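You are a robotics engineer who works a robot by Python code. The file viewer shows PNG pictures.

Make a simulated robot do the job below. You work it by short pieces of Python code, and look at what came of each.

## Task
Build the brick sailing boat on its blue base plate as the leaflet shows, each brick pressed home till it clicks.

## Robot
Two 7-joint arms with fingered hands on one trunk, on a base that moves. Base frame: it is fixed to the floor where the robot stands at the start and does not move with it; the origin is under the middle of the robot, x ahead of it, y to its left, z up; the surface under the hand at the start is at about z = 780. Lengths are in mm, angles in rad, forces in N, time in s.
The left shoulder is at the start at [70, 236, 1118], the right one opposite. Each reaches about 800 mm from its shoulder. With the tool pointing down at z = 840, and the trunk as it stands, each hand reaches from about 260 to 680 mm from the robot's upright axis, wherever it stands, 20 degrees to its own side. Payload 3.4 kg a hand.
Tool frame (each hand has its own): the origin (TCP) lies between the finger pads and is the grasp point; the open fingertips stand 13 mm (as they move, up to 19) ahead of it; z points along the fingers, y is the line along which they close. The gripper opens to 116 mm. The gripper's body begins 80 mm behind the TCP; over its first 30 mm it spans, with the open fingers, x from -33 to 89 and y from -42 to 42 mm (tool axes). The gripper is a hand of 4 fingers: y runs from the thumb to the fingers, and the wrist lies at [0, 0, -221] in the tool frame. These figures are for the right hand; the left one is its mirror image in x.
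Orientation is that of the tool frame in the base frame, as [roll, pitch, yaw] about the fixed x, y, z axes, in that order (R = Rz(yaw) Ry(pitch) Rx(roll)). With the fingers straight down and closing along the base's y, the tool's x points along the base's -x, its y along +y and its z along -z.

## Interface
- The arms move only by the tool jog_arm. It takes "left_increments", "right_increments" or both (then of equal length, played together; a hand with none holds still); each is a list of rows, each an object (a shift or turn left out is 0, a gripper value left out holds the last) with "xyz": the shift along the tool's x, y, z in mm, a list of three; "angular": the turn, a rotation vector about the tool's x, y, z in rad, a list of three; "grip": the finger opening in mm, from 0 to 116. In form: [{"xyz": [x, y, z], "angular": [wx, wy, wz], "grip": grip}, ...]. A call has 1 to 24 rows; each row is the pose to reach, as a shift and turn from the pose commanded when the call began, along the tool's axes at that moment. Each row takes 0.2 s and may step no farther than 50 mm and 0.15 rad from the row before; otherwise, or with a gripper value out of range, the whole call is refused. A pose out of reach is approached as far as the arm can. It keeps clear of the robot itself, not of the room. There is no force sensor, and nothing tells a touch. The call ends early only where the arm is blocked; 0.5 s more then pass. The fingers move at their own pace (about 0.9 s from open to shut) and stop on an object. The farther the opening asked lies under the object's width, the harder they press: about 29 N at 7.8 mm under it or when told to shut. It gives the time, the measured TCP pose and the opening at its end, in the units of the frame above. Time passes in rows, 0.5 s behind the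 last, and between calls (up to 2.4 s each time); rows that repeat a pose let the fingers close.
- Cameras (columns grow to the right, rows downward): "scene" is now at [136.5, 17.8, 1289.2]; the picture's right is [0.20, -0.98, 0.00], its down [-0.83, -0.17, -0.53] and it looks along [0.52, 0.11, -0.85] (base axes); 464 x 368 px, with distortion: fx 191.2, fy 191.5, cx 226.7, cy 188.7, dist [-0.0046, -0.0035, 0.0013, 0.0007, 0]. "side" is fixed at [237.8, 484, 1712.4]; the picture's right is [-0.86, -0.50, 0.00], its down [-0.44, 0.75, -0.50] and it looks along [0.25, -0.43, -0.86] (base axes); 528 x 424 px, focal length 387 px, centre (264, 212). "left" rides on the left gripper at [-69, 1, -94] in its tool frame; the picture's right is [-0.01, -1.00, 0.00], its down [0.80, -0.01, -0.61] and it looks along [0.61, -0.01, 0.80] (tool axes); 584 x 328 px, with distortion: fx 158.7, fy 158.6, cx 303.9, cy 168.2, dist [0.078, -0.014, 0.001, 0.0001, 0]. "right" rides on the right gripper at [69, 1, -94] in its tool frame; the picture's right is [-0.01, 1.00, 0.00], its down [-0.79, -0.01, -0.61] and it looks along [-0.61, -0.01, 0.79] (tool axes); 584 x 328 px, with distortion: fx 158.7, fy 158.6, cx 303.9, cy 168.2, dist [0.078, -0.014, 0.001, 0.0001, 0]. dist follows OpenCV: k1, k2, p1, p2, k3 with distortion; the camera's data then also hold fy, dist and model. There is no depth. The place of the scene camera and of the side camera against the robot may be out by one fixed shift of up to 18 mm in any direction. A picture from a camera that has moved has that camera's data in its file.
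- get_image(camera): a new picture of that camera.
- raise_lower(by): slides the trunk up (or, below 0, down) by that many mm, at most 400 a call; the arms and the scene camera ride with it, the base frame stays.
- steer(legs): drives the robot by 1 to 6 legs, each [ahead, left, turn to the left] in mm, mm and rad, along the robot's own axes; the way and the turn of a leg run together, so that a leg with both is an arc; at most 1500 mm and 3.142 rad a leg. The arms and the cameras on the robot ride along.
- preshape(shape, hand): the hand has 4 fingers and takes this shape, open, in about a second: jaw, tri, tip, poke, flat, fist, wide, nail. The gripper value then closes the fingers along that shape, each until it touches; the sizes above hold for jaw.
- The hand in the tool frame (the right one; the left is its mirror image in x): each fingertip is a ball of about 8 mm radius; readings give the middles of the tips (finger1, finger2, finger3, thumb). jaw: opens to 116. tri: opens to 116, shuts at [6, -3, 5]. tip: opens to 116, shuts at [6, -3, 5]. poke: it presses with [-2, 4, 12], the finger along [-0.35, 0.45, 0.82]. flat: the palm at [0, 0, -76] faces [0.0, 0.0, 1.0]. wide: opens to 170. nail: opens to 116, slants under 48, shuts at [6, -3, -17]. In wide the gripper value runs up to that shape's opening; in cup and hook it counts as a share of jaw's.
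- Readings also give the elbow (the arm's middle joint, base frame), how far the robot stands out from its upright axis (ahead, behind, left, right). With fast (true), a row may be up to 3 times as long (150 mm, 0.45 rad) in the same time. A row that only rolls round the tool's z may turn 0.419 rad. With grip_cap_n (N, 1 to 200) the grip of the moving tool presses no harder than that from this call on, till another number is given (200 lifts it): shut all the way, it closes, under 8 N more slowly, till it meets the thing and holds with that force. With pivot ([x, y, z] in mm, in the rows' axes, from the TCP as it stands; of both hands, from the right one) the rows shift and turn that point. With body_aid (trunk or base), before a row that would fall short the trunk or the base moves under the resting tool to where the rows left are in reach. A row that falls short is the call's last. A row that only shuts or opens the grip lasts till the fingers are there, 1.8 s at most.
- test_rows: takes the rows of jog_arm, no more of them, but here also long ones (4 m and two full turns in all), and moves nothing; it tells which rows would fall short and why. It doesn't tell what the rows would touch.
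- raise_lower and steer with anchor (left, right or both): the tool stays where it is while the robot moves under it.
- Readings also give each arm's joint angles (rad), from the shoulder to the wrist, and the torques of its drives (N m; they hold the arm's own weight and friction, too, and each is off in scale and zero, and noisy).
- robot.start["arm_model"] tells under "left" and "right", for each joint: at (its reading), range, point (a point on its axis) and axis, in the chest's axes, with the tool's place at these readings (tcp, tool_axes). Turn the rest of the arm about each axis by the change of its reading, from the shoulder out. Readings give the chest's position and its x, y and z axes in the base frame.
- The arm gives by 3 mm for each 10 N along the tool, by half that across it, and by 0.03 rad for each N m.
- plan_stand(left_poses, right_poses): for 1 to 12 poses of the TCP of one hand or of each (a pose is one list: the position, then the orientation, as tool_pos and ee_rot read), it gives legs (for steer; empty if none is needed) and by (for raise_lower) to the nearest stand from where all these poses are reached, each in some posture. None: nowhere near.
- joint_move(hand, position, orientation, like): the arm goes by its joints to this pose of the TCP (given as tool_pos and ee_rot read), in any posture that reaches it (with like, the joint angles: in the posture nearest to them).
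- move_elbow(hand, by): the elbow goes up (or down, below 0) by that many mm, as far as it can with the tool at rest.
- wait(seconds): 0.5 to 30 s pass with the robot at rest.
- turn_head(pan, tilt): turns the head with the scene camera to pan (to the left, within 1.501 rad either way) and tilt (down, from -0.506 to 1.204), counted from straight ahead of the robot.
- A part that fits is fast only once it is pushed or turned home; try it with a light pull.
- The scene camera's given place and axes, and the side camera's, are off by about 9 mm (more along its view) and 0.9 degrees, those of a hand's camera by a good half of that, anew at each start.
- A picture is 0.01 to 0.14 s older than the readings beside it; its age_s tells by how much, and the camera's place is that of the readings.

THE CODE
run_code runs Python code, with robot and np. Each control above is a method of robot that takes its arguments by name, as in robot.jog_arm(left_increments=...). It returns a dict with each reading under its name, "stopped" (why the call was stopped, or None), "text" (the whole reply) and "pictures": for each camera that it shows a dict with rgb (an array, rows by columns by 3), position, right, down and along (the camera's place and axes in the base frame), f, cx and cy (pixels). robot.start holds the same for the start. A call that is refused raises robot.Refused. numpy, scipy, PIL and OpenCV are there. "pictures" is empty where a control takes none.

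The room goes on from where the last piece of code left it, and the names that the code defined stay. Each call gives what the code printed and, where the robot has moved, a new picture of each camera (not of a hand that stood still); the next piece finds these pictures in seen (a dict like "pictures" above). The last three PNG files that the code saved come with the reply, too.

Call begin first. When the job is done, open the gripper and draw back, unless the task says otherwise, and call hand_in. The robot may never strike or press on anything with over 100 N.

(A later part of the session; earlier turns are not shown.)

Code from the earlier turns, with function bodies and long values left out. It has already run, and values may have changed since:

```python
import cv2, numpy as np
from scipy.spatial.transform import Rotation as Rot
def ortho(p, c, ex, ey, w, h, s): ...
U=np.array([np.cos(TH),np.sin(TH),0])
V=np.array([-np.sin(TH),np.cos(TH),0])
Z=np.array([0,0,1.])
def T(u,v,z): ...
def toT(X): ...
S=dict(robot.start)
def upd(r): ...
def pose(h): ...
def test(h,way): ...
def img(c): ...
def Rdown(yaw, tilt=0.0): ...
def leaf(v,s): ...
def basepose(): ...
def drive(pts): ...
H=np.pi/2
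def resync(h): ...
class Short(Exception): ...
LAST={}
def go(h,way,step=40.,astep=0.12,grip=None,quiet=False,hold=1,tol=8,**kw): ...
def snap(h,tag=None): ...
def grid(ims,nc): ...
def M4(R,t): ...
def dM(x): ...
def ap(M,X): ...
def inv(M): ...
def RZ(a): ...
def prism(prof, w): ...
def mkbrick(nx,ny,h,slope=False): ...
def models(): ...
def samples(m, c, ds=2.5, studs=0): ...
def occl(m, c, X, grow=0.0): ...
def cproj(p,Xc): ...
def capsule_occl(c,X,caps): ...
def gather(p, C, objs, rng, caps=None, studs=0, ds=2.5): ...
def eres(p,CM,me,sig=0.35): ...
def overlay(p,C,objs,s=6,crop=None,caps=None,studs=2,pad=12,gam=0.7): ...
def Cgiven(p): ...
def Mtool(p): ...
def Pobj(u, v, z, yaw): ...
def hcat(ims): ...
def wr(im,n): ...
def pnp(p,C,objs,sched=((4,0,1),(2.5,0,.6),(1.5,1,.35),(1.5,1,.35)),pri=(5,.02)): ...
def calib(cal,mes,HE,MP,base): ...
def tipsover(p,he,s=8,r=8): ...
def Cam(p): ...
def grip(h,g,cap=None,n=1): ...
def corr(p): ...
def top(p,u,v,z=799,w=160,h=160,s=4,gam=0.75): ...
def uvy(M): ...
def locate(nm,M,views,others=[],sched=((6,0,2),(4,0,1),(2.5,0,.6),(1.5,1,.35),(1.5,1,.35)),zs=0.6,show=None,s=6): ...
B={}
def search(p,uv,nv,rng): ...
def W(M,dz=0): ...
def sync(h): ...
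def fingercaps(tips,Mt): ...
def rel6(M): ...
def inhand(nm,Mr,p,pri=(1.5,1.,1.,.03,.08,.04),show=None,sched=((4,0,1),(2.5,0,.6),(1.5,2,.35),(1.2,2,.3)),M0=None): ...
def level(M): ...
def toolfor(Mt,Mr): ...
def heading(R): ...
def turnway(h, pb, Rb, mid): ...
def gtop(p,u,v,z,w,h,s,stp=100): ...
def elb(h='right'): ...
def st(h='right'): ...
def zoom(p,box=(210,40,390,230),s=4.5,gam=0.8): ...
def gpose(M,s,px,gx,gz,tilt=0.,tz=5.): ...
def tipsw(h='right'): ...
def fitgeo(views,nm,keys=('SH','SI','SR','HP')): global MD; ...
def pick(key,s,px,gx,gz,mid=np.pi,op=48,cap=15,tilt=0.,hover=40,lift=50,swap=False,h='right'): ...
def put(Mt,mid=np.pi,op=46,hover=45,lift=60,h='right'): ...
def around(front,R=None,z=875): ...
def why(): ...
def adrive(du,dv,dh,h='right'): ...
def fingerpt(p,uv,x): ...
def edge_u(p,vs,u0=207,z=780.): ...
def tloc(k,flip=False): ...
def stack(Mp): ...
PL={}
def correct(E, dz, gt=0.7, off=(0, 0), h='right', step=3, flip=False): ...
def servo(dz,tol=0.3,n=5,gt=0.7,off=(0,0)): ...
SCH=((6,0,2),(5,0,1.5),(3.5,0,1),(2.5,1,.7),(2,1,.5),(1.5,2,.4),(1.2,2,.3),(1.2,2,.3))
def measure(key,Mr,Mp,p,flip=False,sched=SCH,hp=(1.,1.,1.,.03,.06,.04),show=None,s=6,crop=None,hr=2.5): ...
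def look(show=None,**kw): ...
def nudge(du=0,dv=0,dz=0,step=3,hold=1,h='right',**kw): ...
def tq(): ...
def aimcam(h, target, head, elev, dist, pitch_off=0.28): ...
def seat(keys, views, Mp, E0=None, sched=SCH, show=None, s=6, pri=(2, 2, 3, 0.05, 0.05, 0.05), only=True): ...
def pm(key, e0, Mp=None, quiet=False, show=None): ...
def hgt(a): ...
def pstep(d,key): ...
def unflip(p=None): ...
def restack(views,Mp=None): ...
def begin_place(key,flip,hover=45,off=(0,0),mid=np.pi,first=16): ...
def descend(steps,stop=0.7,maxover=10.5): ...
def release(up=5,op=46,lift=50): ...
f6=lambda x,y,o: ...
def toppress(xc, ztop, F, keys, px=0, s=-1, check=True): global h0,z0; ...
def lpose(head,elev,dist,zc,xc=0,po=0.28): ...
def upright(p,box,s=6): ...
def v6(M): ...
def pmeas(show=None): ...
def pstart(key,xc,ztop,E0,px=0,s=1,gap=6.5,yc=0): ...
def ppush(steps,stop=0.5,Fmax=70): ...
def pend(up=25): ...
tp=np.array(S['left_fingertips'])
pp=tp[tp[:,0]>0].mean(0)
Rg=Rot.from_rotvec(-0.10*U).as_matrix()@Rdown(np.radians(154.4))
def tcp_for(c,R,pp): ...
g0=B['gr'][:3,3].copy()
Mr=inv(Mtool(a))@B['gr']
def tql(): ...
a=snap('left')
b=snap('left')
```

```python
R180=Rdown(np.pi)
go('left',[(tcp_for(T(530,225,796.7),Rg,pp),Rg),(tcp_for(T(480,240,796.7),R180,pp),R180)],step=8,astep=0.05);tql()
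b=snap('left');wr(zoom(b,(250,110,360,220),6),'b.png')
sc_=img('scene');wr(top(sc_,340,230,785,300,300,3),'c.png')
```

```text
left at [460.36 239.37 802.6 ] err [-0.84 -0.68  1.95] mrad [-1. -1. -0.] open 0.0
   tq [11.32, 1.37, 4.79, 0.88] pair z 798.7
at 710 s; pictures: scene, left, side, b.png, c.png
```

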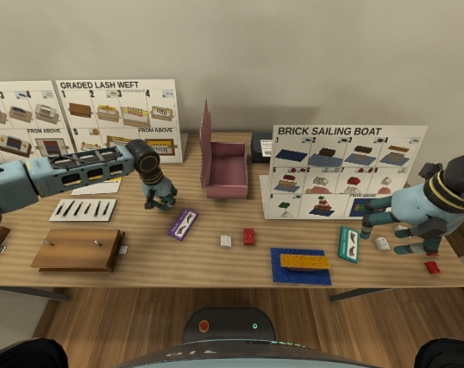

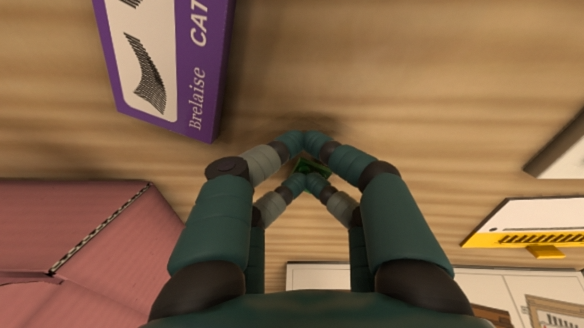

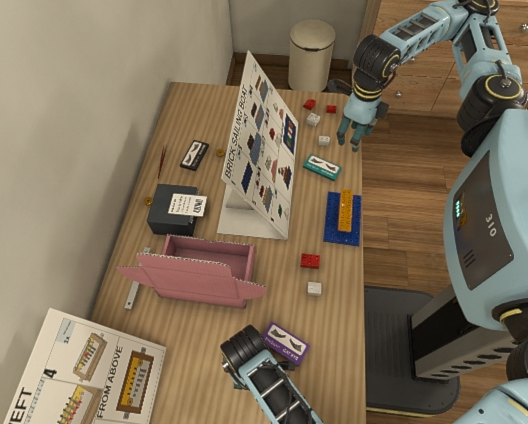

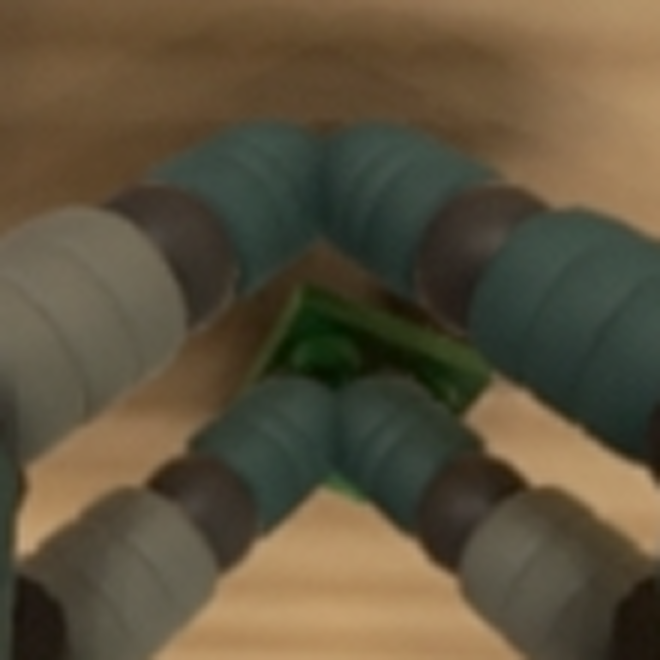

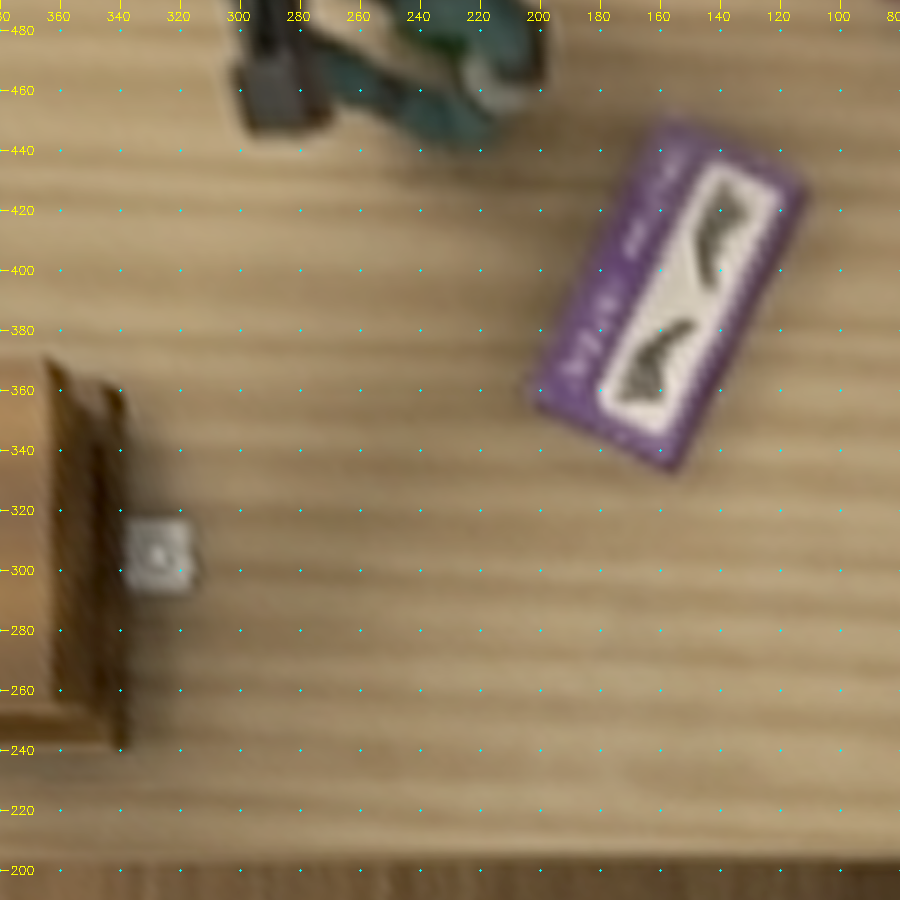

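```python
nudge(dz=25,step=8,h='left');print();grip('left',50)
go('left',[(T(495,242,835),R180)],step=15)
a=snap('left');B['gr']=locate('p2',Pobj(484,243,780,np.radians(64)),[a],sched=((9,0,3),)+SCH,show='c.png')
```

```text
cmd [461.2  240.05 825.65] read [460.12 239.58 824.2 ] 
grip 49.0 [[-18.7, 32.2, 5.0], [19.4, 31.4, 5.9], [18.9, -32.4, 4.6], [-18.9, -33.0, 4.9]]
left at [494.79 240.5  834.7 ] err [-0.21 -1.5  -0.3 ] mrad [-2.  3.  0.] open 49.6
p2 [481.67 242.79 780.25  58.5 ] med res [0.7] dv [-0.   -0.   -0.25]
at 713 s; pictures: scene, left, side, c.png
```

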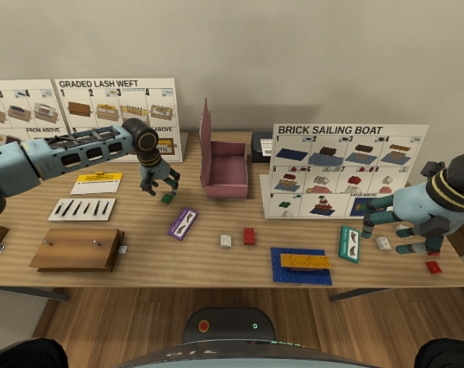

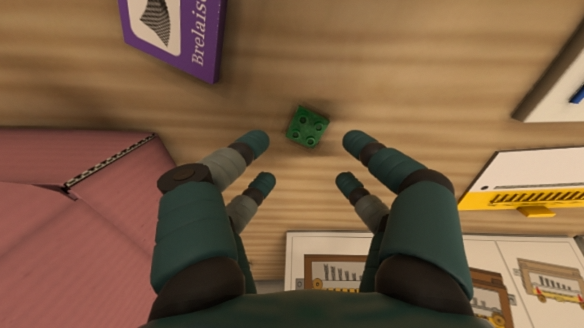

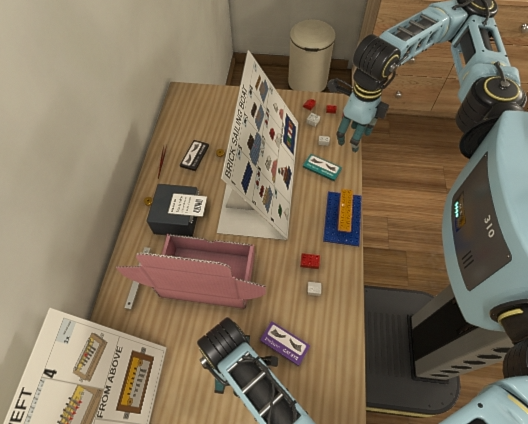

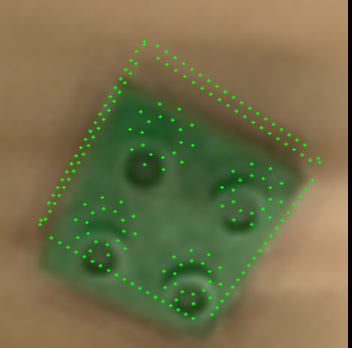

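```python
def seg(a,u,v,z,col,w=90):
    s=5;im=ortho(corr(a),T(u,v,z),-V,-U,w,w,s).astype(float)
    r,g,b=im[...,0],im[...,1],im[...,2]
    m={'g':(g>r*1.08)&(g>b*1.15)&(g>25),'r':(r>g*1.6)&(r>b*1.6)}[col].astype(np.uint8)
    m=cv2.morphologyEx(m,cv2.MORPH_CLOSE,np.ones((9,9),np.uint8))
    cs,_=cv2.findContours(m,cv2.RETR_EXTERNAL,cv2.CHAIN_APPROX_SIMPLE);c=max(cs,key=cv2.contourArea)
    (x,y),(w1,h1),an=cv2.minAreaRect(c);print('seg',round(u+w/2-y/s,1),round(v+w/2-x/s,1),round(w1/s,1),round(h1/s,1),round(-an,1))
    return u+w/2-y/s,v+w/2-x/s,np.radians(-an)
u_,v_,an=seg(a,484,243,786,'g')
B['gr']=locate('p2',Pobj(u_,v_,780,an%H),[a],sched=SCH[3:],show='c.png')
```

```text
seg 485.8 241.6 32.3 33.2 -25.3
p2 [486.18 241.42 780.06  63.99] med res [0.45] dv [ 0.    0.   -0.06]
at 713 s; pictures: c.png
```

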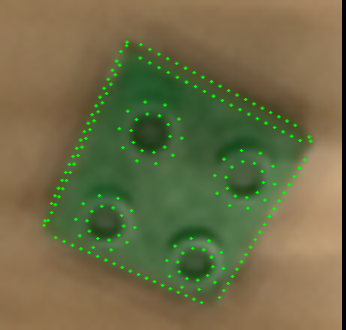

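```python
grip('left',0,cap=3);upd(robot.wait(seconds=0.5))
tp=np.array(S['left_fingertips']);pp=tp[tp[:,0]>0].mean(0);print(pp)
Rg=Rdown(np.radians(154));g0=B['gr'][:3,3].copy();g0[2]=780
go('left',[(tcp_for(g0+28*Z,Rg,pp),Rg)],step=12);sync('left')
go('left',[(tcp_for(g0+16*Z,Rg,pp),Rg)],step=3);tql()
a=snap('left')
go('left',[(tcp_for(T(460,250,796),R180,pp),R180)],step=4,astep=0.05);tql()
b=snap('left')
go('left',[(tcp_for(T(380,254,796),R180,pp),R180)],step=7);tql()
c=snap('left');wr(hcat([zoom(x,(250,110,360,220),5) for x in (a,b,c)]),'b.png')
```

```text
grip 0.0 [[-18.9, 5.3, 5.5], [18.3, 6.1, 5.4], [19.1, -6.2, 5.1], [-19.2, -7.4, 4.1]]
[18.7  -0.05  5.25]
left at [467.94 248.42 813.4 ] err [-1.42 -1.15  0.15] mrad [1. 1. 2.] open 0.0
left at [469.5  250.04 805.1 ] err [0.15 0.47 3.85] mrad [ 1. -5.  3.] open 0.0
   tq [8.82, 1.63, 3.7, 0.72] pair z 799.9
left at [442.62 249.26 803.7 ] err [ 1.32 -0.69  2.45] mrad [ -9. -14.  -3.] open 0.0
   tq [7.66, 2.88, 2.98, 0.99] pair z 798.7
left at [363.12 254.41 801.6 ] err [1.82 0.46 0.35] mrad [-8. -7. -2.] open 0.0
   tq [9.35, 1.53, 4.61, 1.59] pair z 796.5
at 724 s; pictures: scene, left, side, b.png
```

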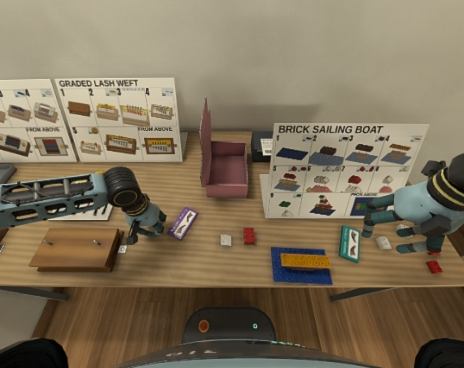

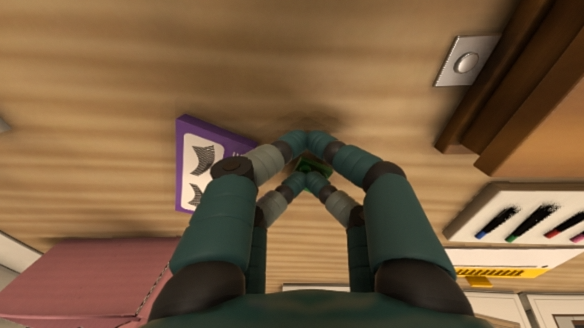

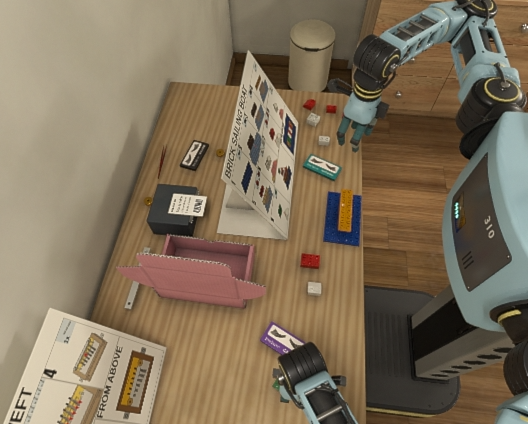

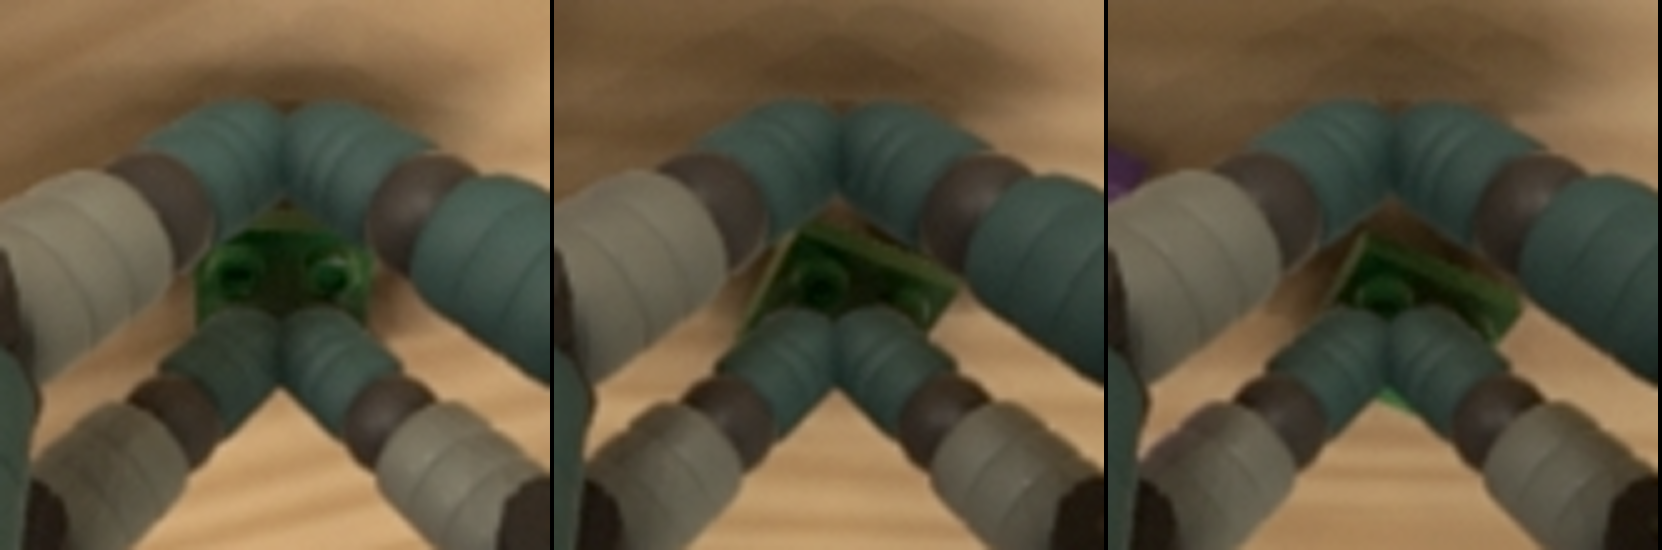

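```python
go('left',[(tcp_for(T(330,252,796),R180,pp),R180),(tcp_for(T(290,235,796),R180,pp),R180)],step=7);tql()
c=snap('left');wr(zoom(c,(250,110,360,220),5),'b.png')
nudge(dz=25,step=8,h='left');print();grip('left',50)
go('left',[(T(305,235,835),R180)],step=15)
a=snap('left');u_,v_,an=seg(a,298,235,786,'g')
B['gr']=locate('p2',Pobj(u_,v_,780,an%H),[a],sched=SCH[3:],show='c.png')
print(test('left',[(T(265,170,800),R180),(T(250,100,800),R180)])[:300])
```

```text
left at [272.2  235.72 802.4 ] err [0.9  0.77 1.15] mrad [-5. -5. -1.] open 0.0
   tq [5.39, 1.44, 3.12, 2.87] pair z 797.2
  cmd [271.3  234.95 826.25] read [273.27 235.69 825.9 ] 
grip 49.0 [[-18.7, 32.4, 5.6], [19.3, 32.6, 4.5], [19.1, -33.1, 4.8], [-19.4, -33.1, 4.9]]
left at [304.49 235.91 833.7 ] err [-0.51  0.91 -1.3 ] mrad [-7.  3. -2.] open 49.3
seg 294.7 239.5 32.4 32.8 -26.2
p2 [295.1  239.32 780.06  63.74] med res [0.24] dv [-0.   -0.   -0.06]
every row is in reach
left fingertips at the last pose, as now bent (base frame): [[188.0, 153.0, 795.0], [223.0, 168.0, 795.0], [196.0, 229.0, 796.0], [162.0, 214.0, 796.0]]
at 731 s; pictures: scene, left, side, b.png, c.png
```

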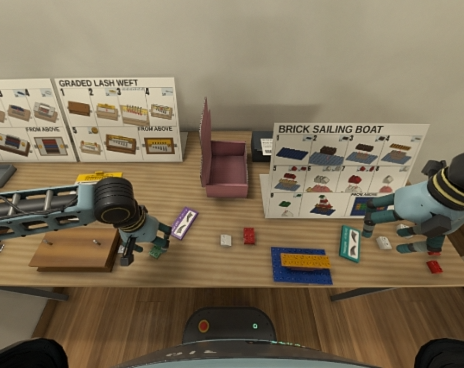

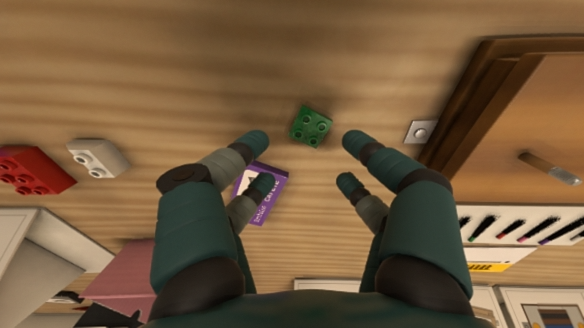

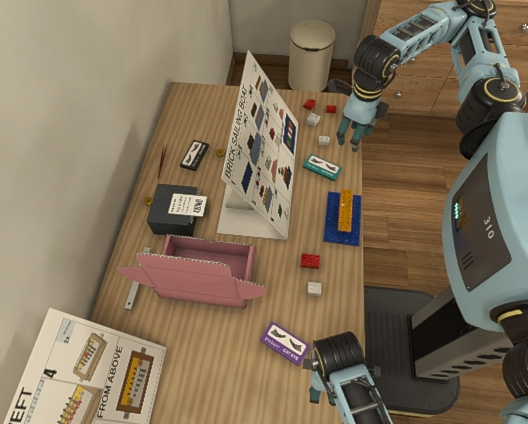

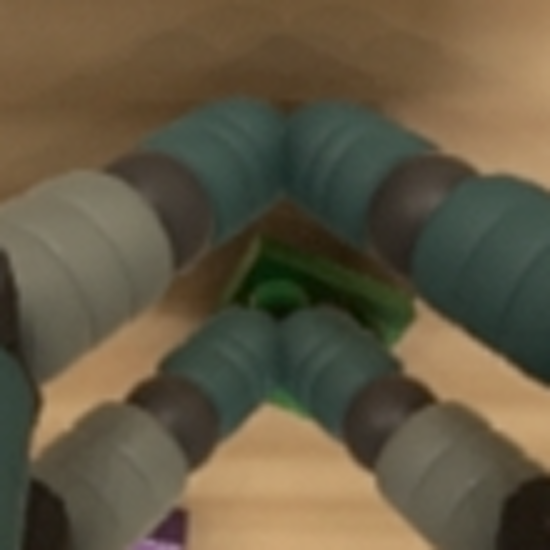

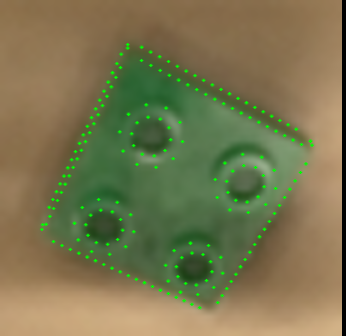

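```python
grip('left',0,cap=3);upd(robot.wait(seconds=0.5))
tp=np.array(S['left_fingertips']);pp=tp[tp[:,0]>0].mean(0)
g0=B['gr'][:3,3].copy();g0[2]=780
go('left',[(tcp_for(g0+28*Z,R180,pp),R180)],step=12);sync('left')
go('left',[(tcp_for(g0+16*Z,R180,pp),R180)],step=3);tql()
go('left',[(tcp_for(T(278,200,796),R180,pp),R180),(tcp_for(T(272,100,796),R180,pp),R180)],step=7);tql()
c=snap('left');wr(zoom(c,(250,110,360,220),5),'b.png')
nudge(dz=25,step=8,h='left');print();grip('left',50)
go('left',[(T(285,103,835),R180)],step=15)
a=snap('left');u_,v_,an=seg(a,274,105,786,'g')
B['gr']=locate('p2',Pobj(u_,v_,780,an%H),[a],sched=SCH[3:],show='c.png')
```

```text
grip 0.0 [[-19.4, 7.2, 6.5], [18.7, 7.5, 4.2], [19.1, -6.6, 4.8], [-18.2, -5.5, 4.8]]
left at [275.85 239.92 812.4 ] err [-0.15  1.2   0.35] mrad [-7.  1. -2.] open 0.0
left at [277.38 237.41 802.4 ] err [ 1.39 -1.31  2.35] mrad [ 4. -5. -2.] open 0.0
   tq [5.15, 1.98, 2.35, 1.07] pair z 798.4
left at [254.3   98.79 800.6 ] err [ 1.4  -0.61  0.55] mrad [ 5.  2. -2.] open 0.0
   tq [8.79, 0.75, 5.33, 2.59] pair z 796.5
  cmd [252.9   99.4  825.05] read [252.32  98.99 823.7 ] 
grip 50.0 [[-18.5, 33.5, 5.1], [18.8, 32.9, 5.0], [19.1, -32.8, 4.6], [-18.9, -33.6, 4.5]]
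left at [285.54 102.37 834.  ] err [ 0.54 -0.63 -1.  ] mrad [ 3.  4. -2.] open 50.3
seg 272.4 106.0 31.8 33.0 -8.9
p2 [273.08 105.79 780.31  81.28] med res [0.17] dv [ 0.   -0.   -0.31]
at 744 s; pictures: scene, left, side, b.png, c.png
```

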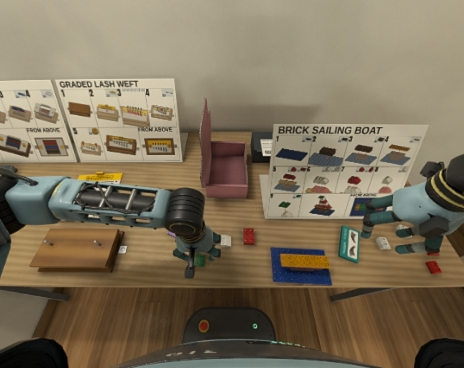

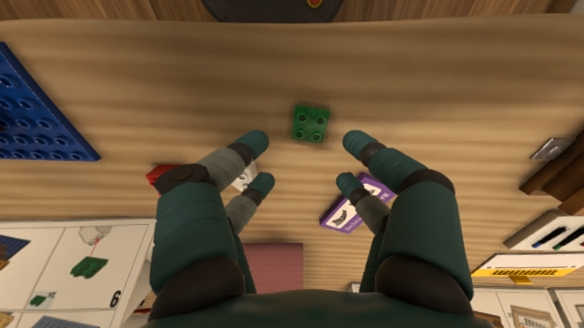

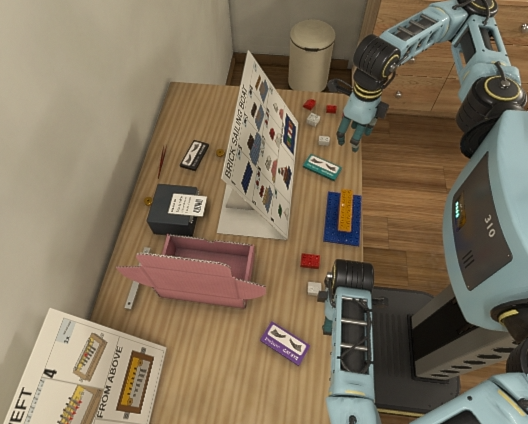

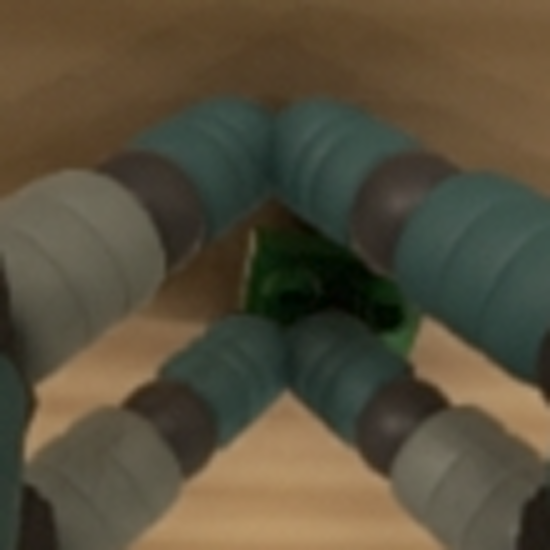

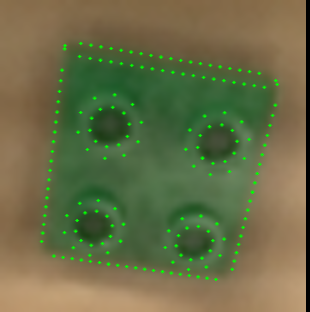

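```python
go('left',[(T(285,110,920),None),(T(275,400,1050),None)],step=40)
drive([(-122,-40,0)]);resync('right');resync('left')
go('right',[(T(262,-200,905),Rdown(H))])
restack([snap('right')]);wr(LAST['ov'],'c.png');st()
```

```text
left at [ 272.81  400.07 1050.2 ] err [-2.19  0.07  0.2 ] mrad [-2.  2. -2.] open 50.3
base [-120.96  -42.58    0.01]
right at [ 261.29 -199.6   906.1 ] err [-0.71  0.4   1.1 ] mrad [-2.  1. -0.] open 45.1
stack [ 261.59 -182.55  780.38   -2.22] [0.15, 0.16]
tcp [ 261.29 -199.6   906.1 ] elbow [ 129.97 -477.   1139.4 ] q [1.367, 0.927, -1.517, 2.152, -1.735, 1.545, 1.23] chest z 1176.2
at 752 s; pictures: scene, right, left, side, c.png
```

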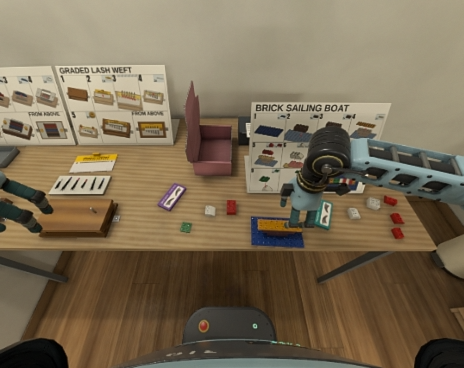

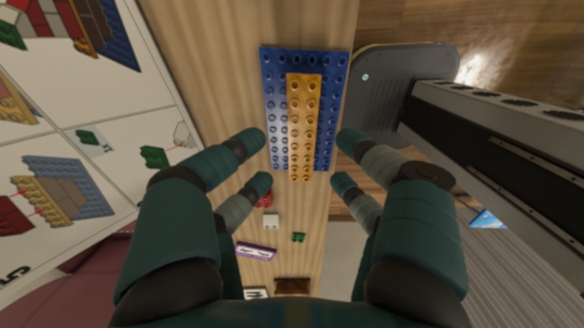

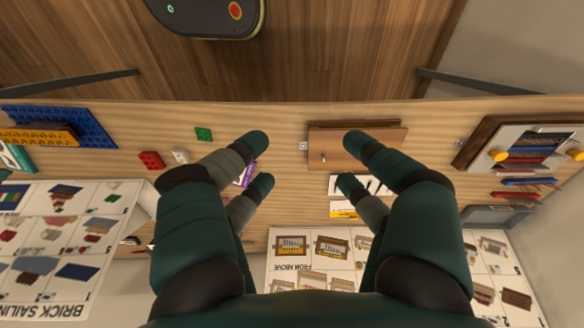

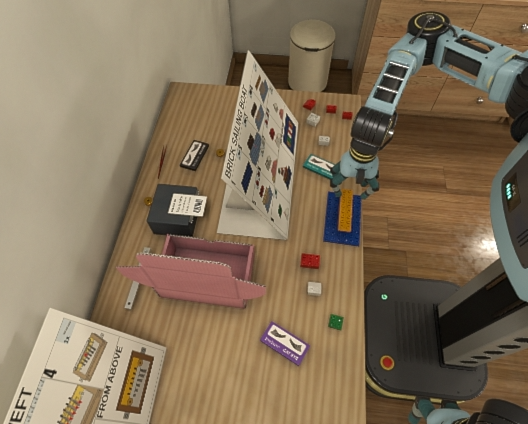

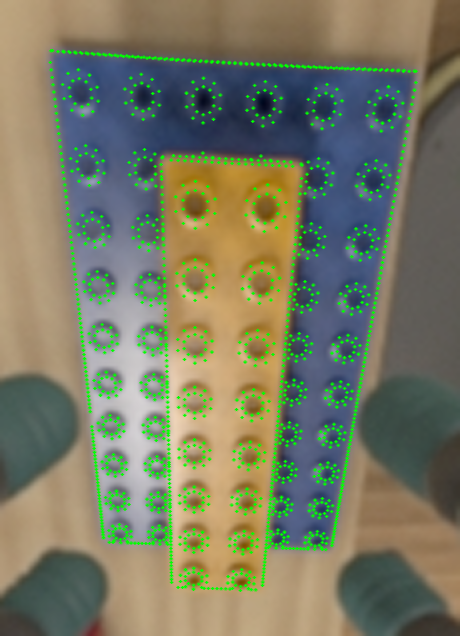

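```python
go('right',[(T(280,-100,900),Rdown(2.4)),(T(342,-43,880),Rdown(np.pi))],grip=48)
a=snap('right');u_,v_,an=seg(a,345,-43,799,'r')
B['r23']=locate('b3',Pobj(u_,v_,780,H),[a],sched=SCH[1:])
pick('r23',1,0,0,13.5,cap=29,lift=70)
```

```text
right at [340.63 -41.69 879.6 ] err [-1.37  1.31 -0.4 ] mrad [-3.  1.  3.] open 47.1
seg 345.9 -40.4 34.8 52.2 -0.0
b3 [344.72 -39.65 779.93  89.97] med res [0.16] dv [0.   0.   0.07]
right at [346.22 -40.06 839.4 ] err [ 1.51 -0.41  0.97] mrad [-3. -1.  3.] open 47.1
b3 [345.99 -41.15 779.82  89.94] med res [0.12] dv [-0.   -0.    0.25]
right at [346.05 -41.73 795.6 ] err [ 0.06 -0.58 -2.72] mrad [7. 3. 4.] open 47.1
inhand [-1.19 -0.72 16.74] change [-1.18  0.25 -0.96] [-0.09  0.15 -0.2 ] res 0.15
grip 28.1 [[18.6, 21.0, 3.8], [-18.4, 20.2, 3.7], [-18.8, -19.8, 3.9], [18.5, -19.8, 3.2]]
right at [345.67 -42.11 866.8 ] err [-0.32 -0.96 -1.52] mrad [10.  3.  2.] open 28.1
inhand [-1.32  0.34 15.7 ] change [-0.11 -1.08  1.04] [ 0.8  -0.87 -0.46] res 0.11
[[18.6, 21.0, 3.8], [-19.2, 21.7, 3.6], [-18.8, -19.8, 3.9], [18.5, -19.8, 3.2]]
tcp [345.67 -42.11 866.8 ] elbow [ 213.94 -317.15 1125.2 ] q [1.381, 0.262, -1.6, 1.468, -1.745, 1.466, -0.351] chest z 1176.5
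at 762 s; pictures: scene, right, side, b.png
```

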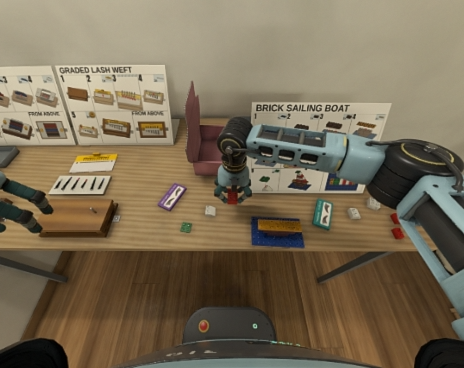

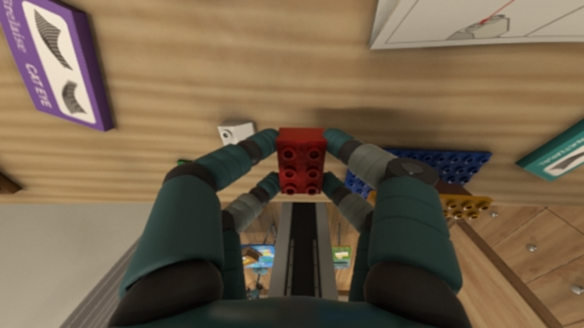

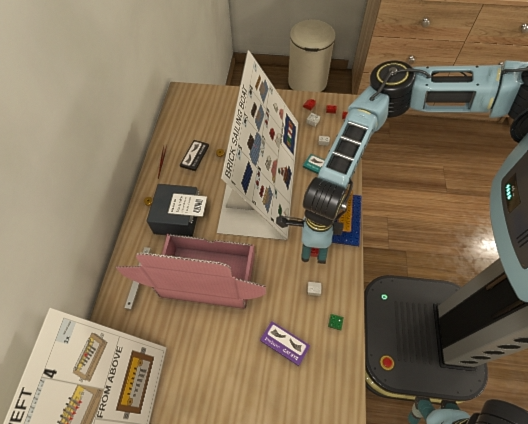

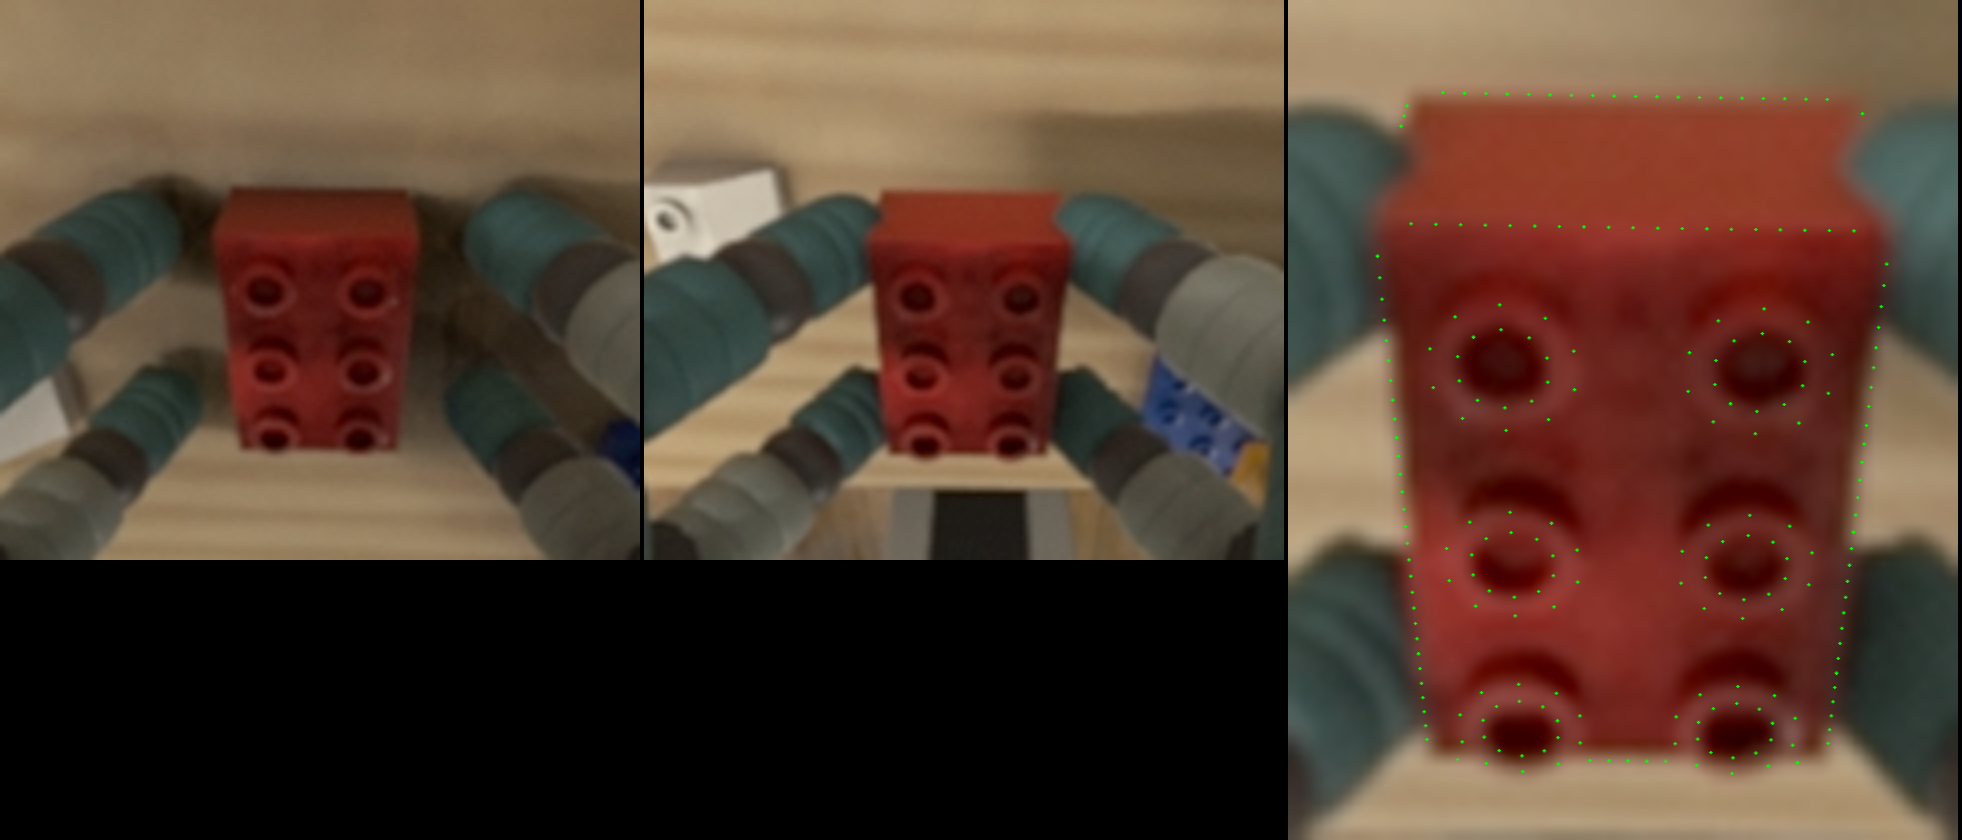

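```python
go('right',[(T(310,-60,900),None)],step=25)
begin_place('r23',False)
servo(8,tol=0.5,n=2);servo(5.2,tol=0.35,n=4);wr(LAST['mk'](4),'c.png');tq()
```

```text
right at [309.05 -59.27 897.8 ] err [-0.95  0.73 -2.2 ] mrad [ 7. -2.  3.] open 28.1
right at [ 262.08 -177.2   890.7 ] err [-0.13 -1.32 -1.2 ] mrad [4. 3. 6.] open 28.5
right at [ 261.85 -176.23  862.9 ] err [-0.36 -0.35  0.  ] mrad [ 1. -4. -4.] open 28.5
E [-0.69 -0.68 15.35  1.29 -0.87 -0.12] | hand [-1.62  0.11 16.02] | plate [ 262.12 -183.2   780.32   -2.2 ] res [0.1, 0.13, 0.17]
tcp [ 261.85 -176.23  862.9 ] elbow [ 148.83 -456.36 1116.9 ] q [1.281, 0.829, -1.566, 2.091, -1.85, 1.485, 1.307] chest z 1176.6
E [-0.21 -0.08  7.78  0.51 -0.37 -0.17] | hand [-1.71  0.08 16.08] | plate [ 261.08 -183.63  779.74   -2.28] res [0.11, 0.17, 0.16]
E [ 0.33  0.56  5.    0.23  0.19 -0.23] | hand [-1.76  0.1  16.08] | plate [ 262.48 -183.05  780.05   -2.23] res [0.11, 0.15, 0.14]
E [-0.35 -0.44  5.24 -0.44  0.31  0.41] | hand [-1.84  0.07 16.16] | plate [ 262.68 -182.56  780.33   -2.27] res [0.13, 0.14, 0.18]
E [ 0.17  0.36  5.09 -0.55 -0.03 -0.05] | hand [-1.8   0.09 15.95] | plate [ 260.49 -182.17  779.88   -2.18] res [0.14, 0.16, 0.13]
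E [ 0.59 -0.34  5.67 -0.06 -0.22 -0.1 ] | hand [-1.79  0.07 16.06] | plate [ 262.29 -183.1   779.88   -2.22] res [0.12, 0.15, 0.11]
     tq [12.87, -0.12, 3.44, 1.41] tips [3.8 3.4 4.2 4.3]
at 771 s; pictures: scene, right, side, c.png
```

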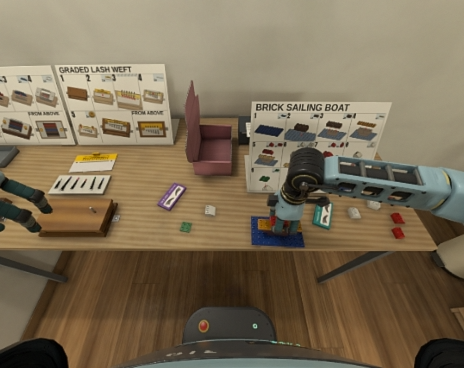

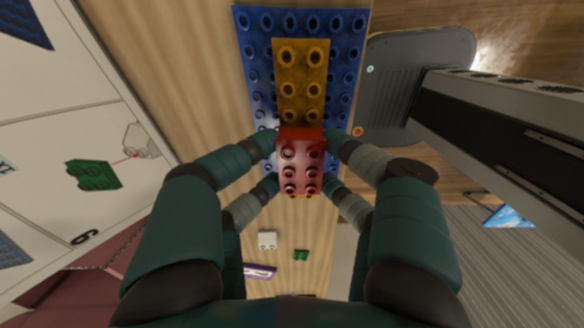

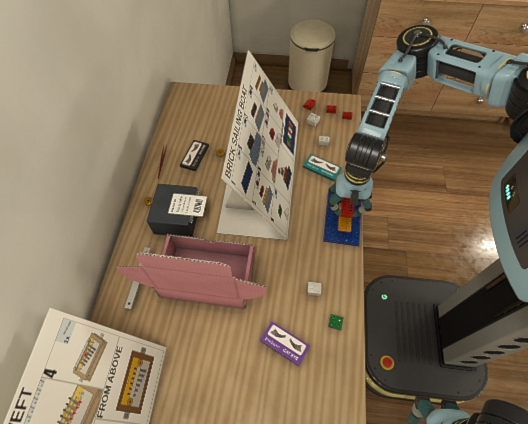

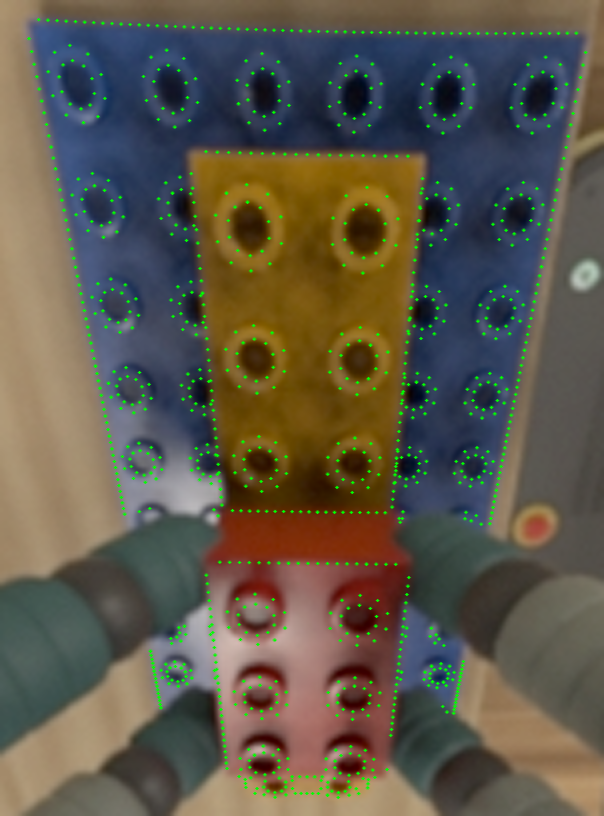

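```python
servo(5,tol=0.45,n=3)
e=descend([-2]*7);wr(LAST['mk'](4),'c.png')
```

```text
E [-0.8   0.4   5.01 -0.25  0.12  0.29] | hand [-1.71  0.12 15.94] | plate [ 262.07 -182.93  779.64   -2.32] res [0.14, 0.13, 0.2]
E [-0.1  -0.41  4.37  0.13  0.32 -0.19] | hand [-1.78  0.13 15.92] | plate [ 261.83 -182.57  779.82   -2.23] res [0.15, 0.18, 0.15]
  cmd [ 262.5  -177.02  850.56] read [ 262.86 -177.42  850.4 ] E [ 0.06 -0.48  3.31  0.4   0.21 -0.03] | hand [-1.83  0.03 15.98] | plate [ 262.93 -183.21  779.92   -2.29] res [0.11, 0.14, 0.17]
     over 1.0 F 3     tq [12.03, 0.44, 3.35, 1.52] tips [3.8 3.4 4.2 4.3]
  cmd [ 262.5  -177.02  848.56] read [ 262.82 -177.52  850.2 ] E [ 0.05 -0.5   3.48  0.42  0.57 -0.  ] | hand [-1.85 -0.01 15.6 ] | plate [ 262.9  -183.29  779.93   -2.32] res [0.14, 0.13, 0.16]
     over 2.8 F 9     tq [10.23, 0.2, 2.2, 0.64] tips [3.8 3.4 4.2 4.3]
  cmd [ 262.5  -177.02  846.56] read [ 262.76 -177.38  850.  ] E [ 0.02 -0.4   3.49  0.57  0.59 -0.05] | hand [-1.77 -0.1  15.43] | plate [ 262.89 -183.32  779.89   -2.25] res [0.15, 0.17, 0.15]
     over 4.6 F 15     tq [8.14, -0.71, 0.83, 0.97] tips [3.8 3.4 4.2 4.3]
  cmd [ 262.5  -177.02  844.56] read [ 261.64 -176.46  850.8 ] E [ 0.09 -0.37  3.56  0.62  0.47 -0.12] | hand [-1.63 -0.12 15.19] | plate [ 261.86 -182.52  780.86   -2.17] res [0.16, 0.16, 0.14]
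     over 6.5 F 22     tq [6.2, -0.76, -0.1, 0.32] tips [3.8 3.4 4.2 4.3]
  cmd [ 262.5  -177.02  842.56] read [ 261.67 -176.37  850.6 ] E [ 0.04 -0.42  3.47  0.52  0.48  0.01] | hand [-1.64 -0.1  15.17] | plate [ 261.99 -182.47  780.77   -2.2 ] res [0.16, 0.12, 0.14]
     over 8.4 F 28     tq [5.27, -0.76, -0.82, 0.43] tips [3.8 3.4 4.2 4.3]
  cmd [ 262.5  -177.02  840.56] read [ 261.71 -176.28  850.4 ] E [ 0.12 -0.49  3.5   0.63  0.25 -0.02] | hand [-1.51  0.05 14.9 ] | plate [ 261.89 -182.33  780.8    -2.29] res [0.16, 0.12, 0.14]
     over 10.1 F 34     tq [2.95, -1.08, -1.97, -0.17] tips [3.8 3.4 3.6 3.7]
  cmd [ 262.5  -177.02  838.56] read [ 262.4  -176.46  848.7 ] E [-0.06 -0.66  3.28  0.21  0.14 -0.1 ] | hand [-1.66  0.2  14.83] | plate [ 262.63 -182.58  779.39   -2.31] res [0.17, 0.14, 0.17]
     over 11.8 F 39     tq [1.12, -1.3, -2.84, -0.28] tips [3.8 3.4 3.6 3.7]
at 776 s; pictures: scene, right, side, c.png
```

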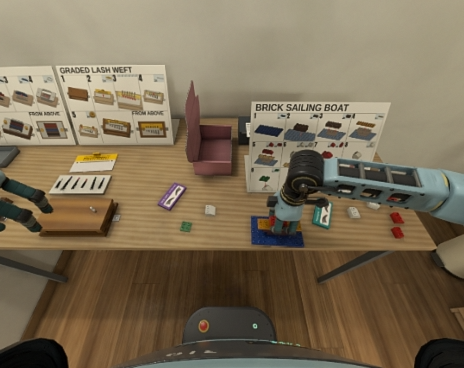

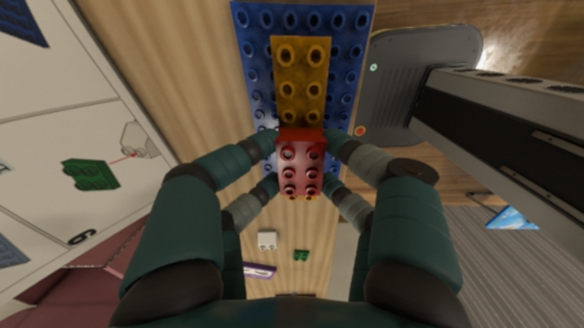

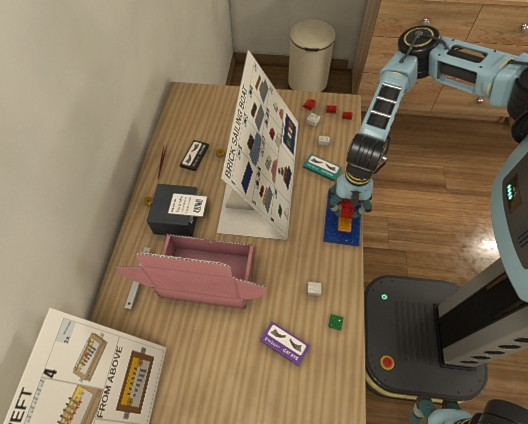

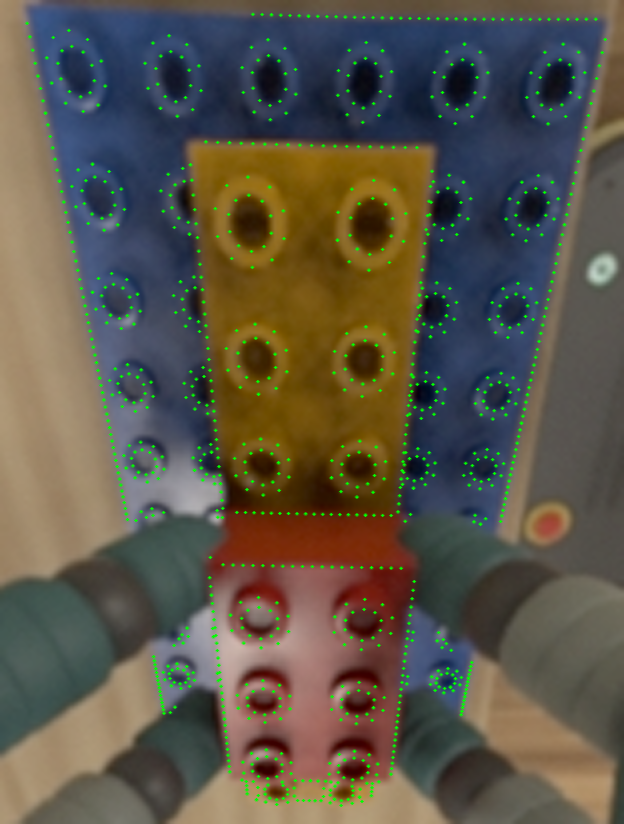

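```python
nudge(dz=12.5,step=3);print();PL['Mr0']=PL['Mr'].copy();look();tq()
servo(4.0,tol=0.2,n=5);tq();wr(LAST['mk'](6,(255,90,350,210)),'c.png')
```

```text
cmd [ 262.5  -177.02  851.06] read [ 262.34 -177.1   850.2 ] 
E [-0.14 -0.45  3.42  0.72  0.64 -0.2 ] | hand [-1.88  0.01 15.59] | plate [ 262.43 -183.03  780.     -2.13] res [0.17, 0.15, 0.15]
     tq [12.03, 0.51, 3.04, 1.85] tips [3.8 3.4 4.4 3.7]
E [-0.1  -0.17  3.75  0.17 -0.04 -0.14] | hand [-1.82 -0.   15.62] | plate [ 262.44 -183.08  779.93   -2.32] res [0.15, 0.14, 0.12]
     tq [12.93, 0.18, 3.24, 2.09] tips [3.8 3.4 4.4 3.7]
at 778 s; pictures: scene, side, c.png
```

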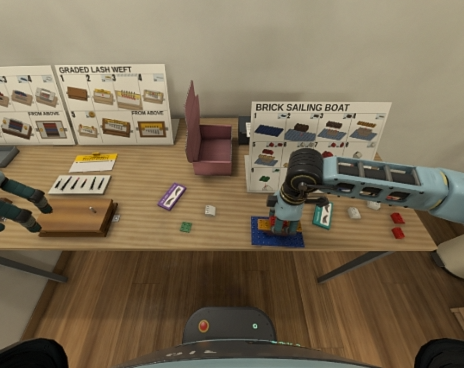

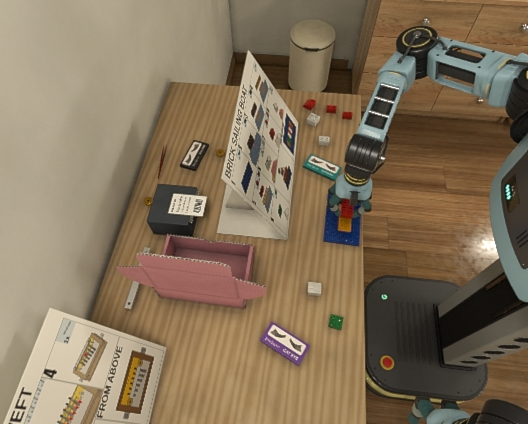

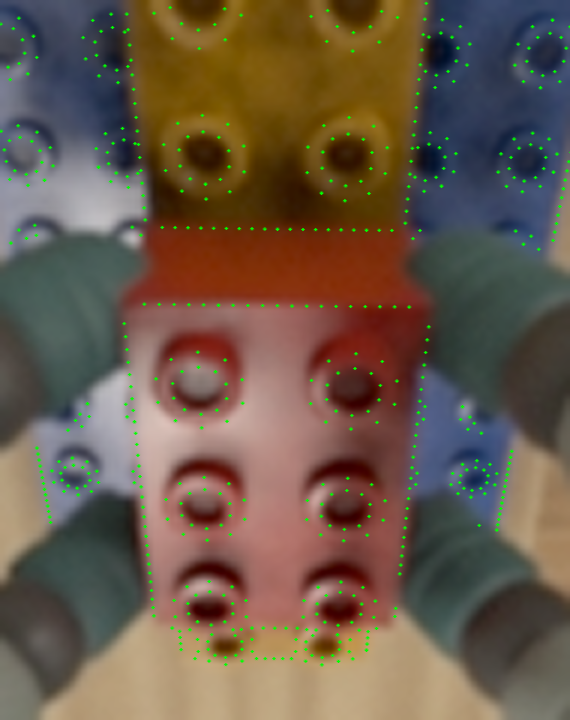

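```python
e=descend([-2]*6,maxover=9.5);wr(LAST['mk'](6,(255,90,350,210)),'c.png')
```

```text
cmd [ 263.1  -177.06  849.65] read [ 262.92 -177.02  850.2 ] E [-0.01 -0.13  3.65  0.33  0.31 -0.11] | hand [-1.82  0.07 15.47] | plate [ 262.38 -183.04  779.88   -2.38] res [0.14, 0.17, 0.16]
     over 1.8 F 6     tq [11.24, -0.35, 3.06, 0.85] tips [3.8 3.4 3.9 3.7]
  cmd [ 263.1  -177.06  847.65] read [ 262.34 -176.33  849.5 ] E [-0.84  0.    2.61  0.34  0.01 -0.1 ] | hand [-1.77  0.01 15.38] | plate [ 261.76 -183.24  780.3    -2.3 ] res [0.14, 0.14, 0.18]
     over 2.6 F 9     tq [9.95, -0.01, 1.81, 0.81] tips [3.8 3.4 4.  3.7]
  cmd [ 263.1  -177.06  845.65] read [ 262.34 -176.33  849.2 ] E [-0.87  0.03  2.25  0.25  0.08 -0.06] | hand [-1.77  0.04 15.27] | plate [ 261.79 -183.27  780.48   -2.28] res [0.17, 0.16, 0.14]
     over 4.2 F 14     tq [8.78, 0.22, 0.83, 0.17] tips [3.8 3.4 4.  3.7]
  cmd [ 263.1  -177.06  843.65] read [ 262.84 -177.2   849.5 ] E [-0.93  0.02  2.05  0.2   0.03 -0.19] | hand [-1.83  0.08 15.33] | plate [ 262.23 -184.21  780.92   -2.24] res [0.17, 0.14, 0.15]
     over 6.0 F 20     tq [7.49, -0.09, 0.39, 0.08] tips [3.8 3.4 4.  3.7]
  cmd [ 263.1  -177.06  841.65] read [ 262.61 -176.23  846.2 ] E [-0.88 -0.02 -0.26 -0.03  0.01 -0.11] | hand [-1.77  0.13 15.25] | plate [ 261.94 -183.13  780.     -2.34] res [0.16, 0.11, 0.15]
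     over 5.6 F 19     tq [8.08, -0.51, 0.91, 0.26] tips [3.8 3.4 4.  3.7]
at 781 s; pictures: scene, right, side, c.png
```

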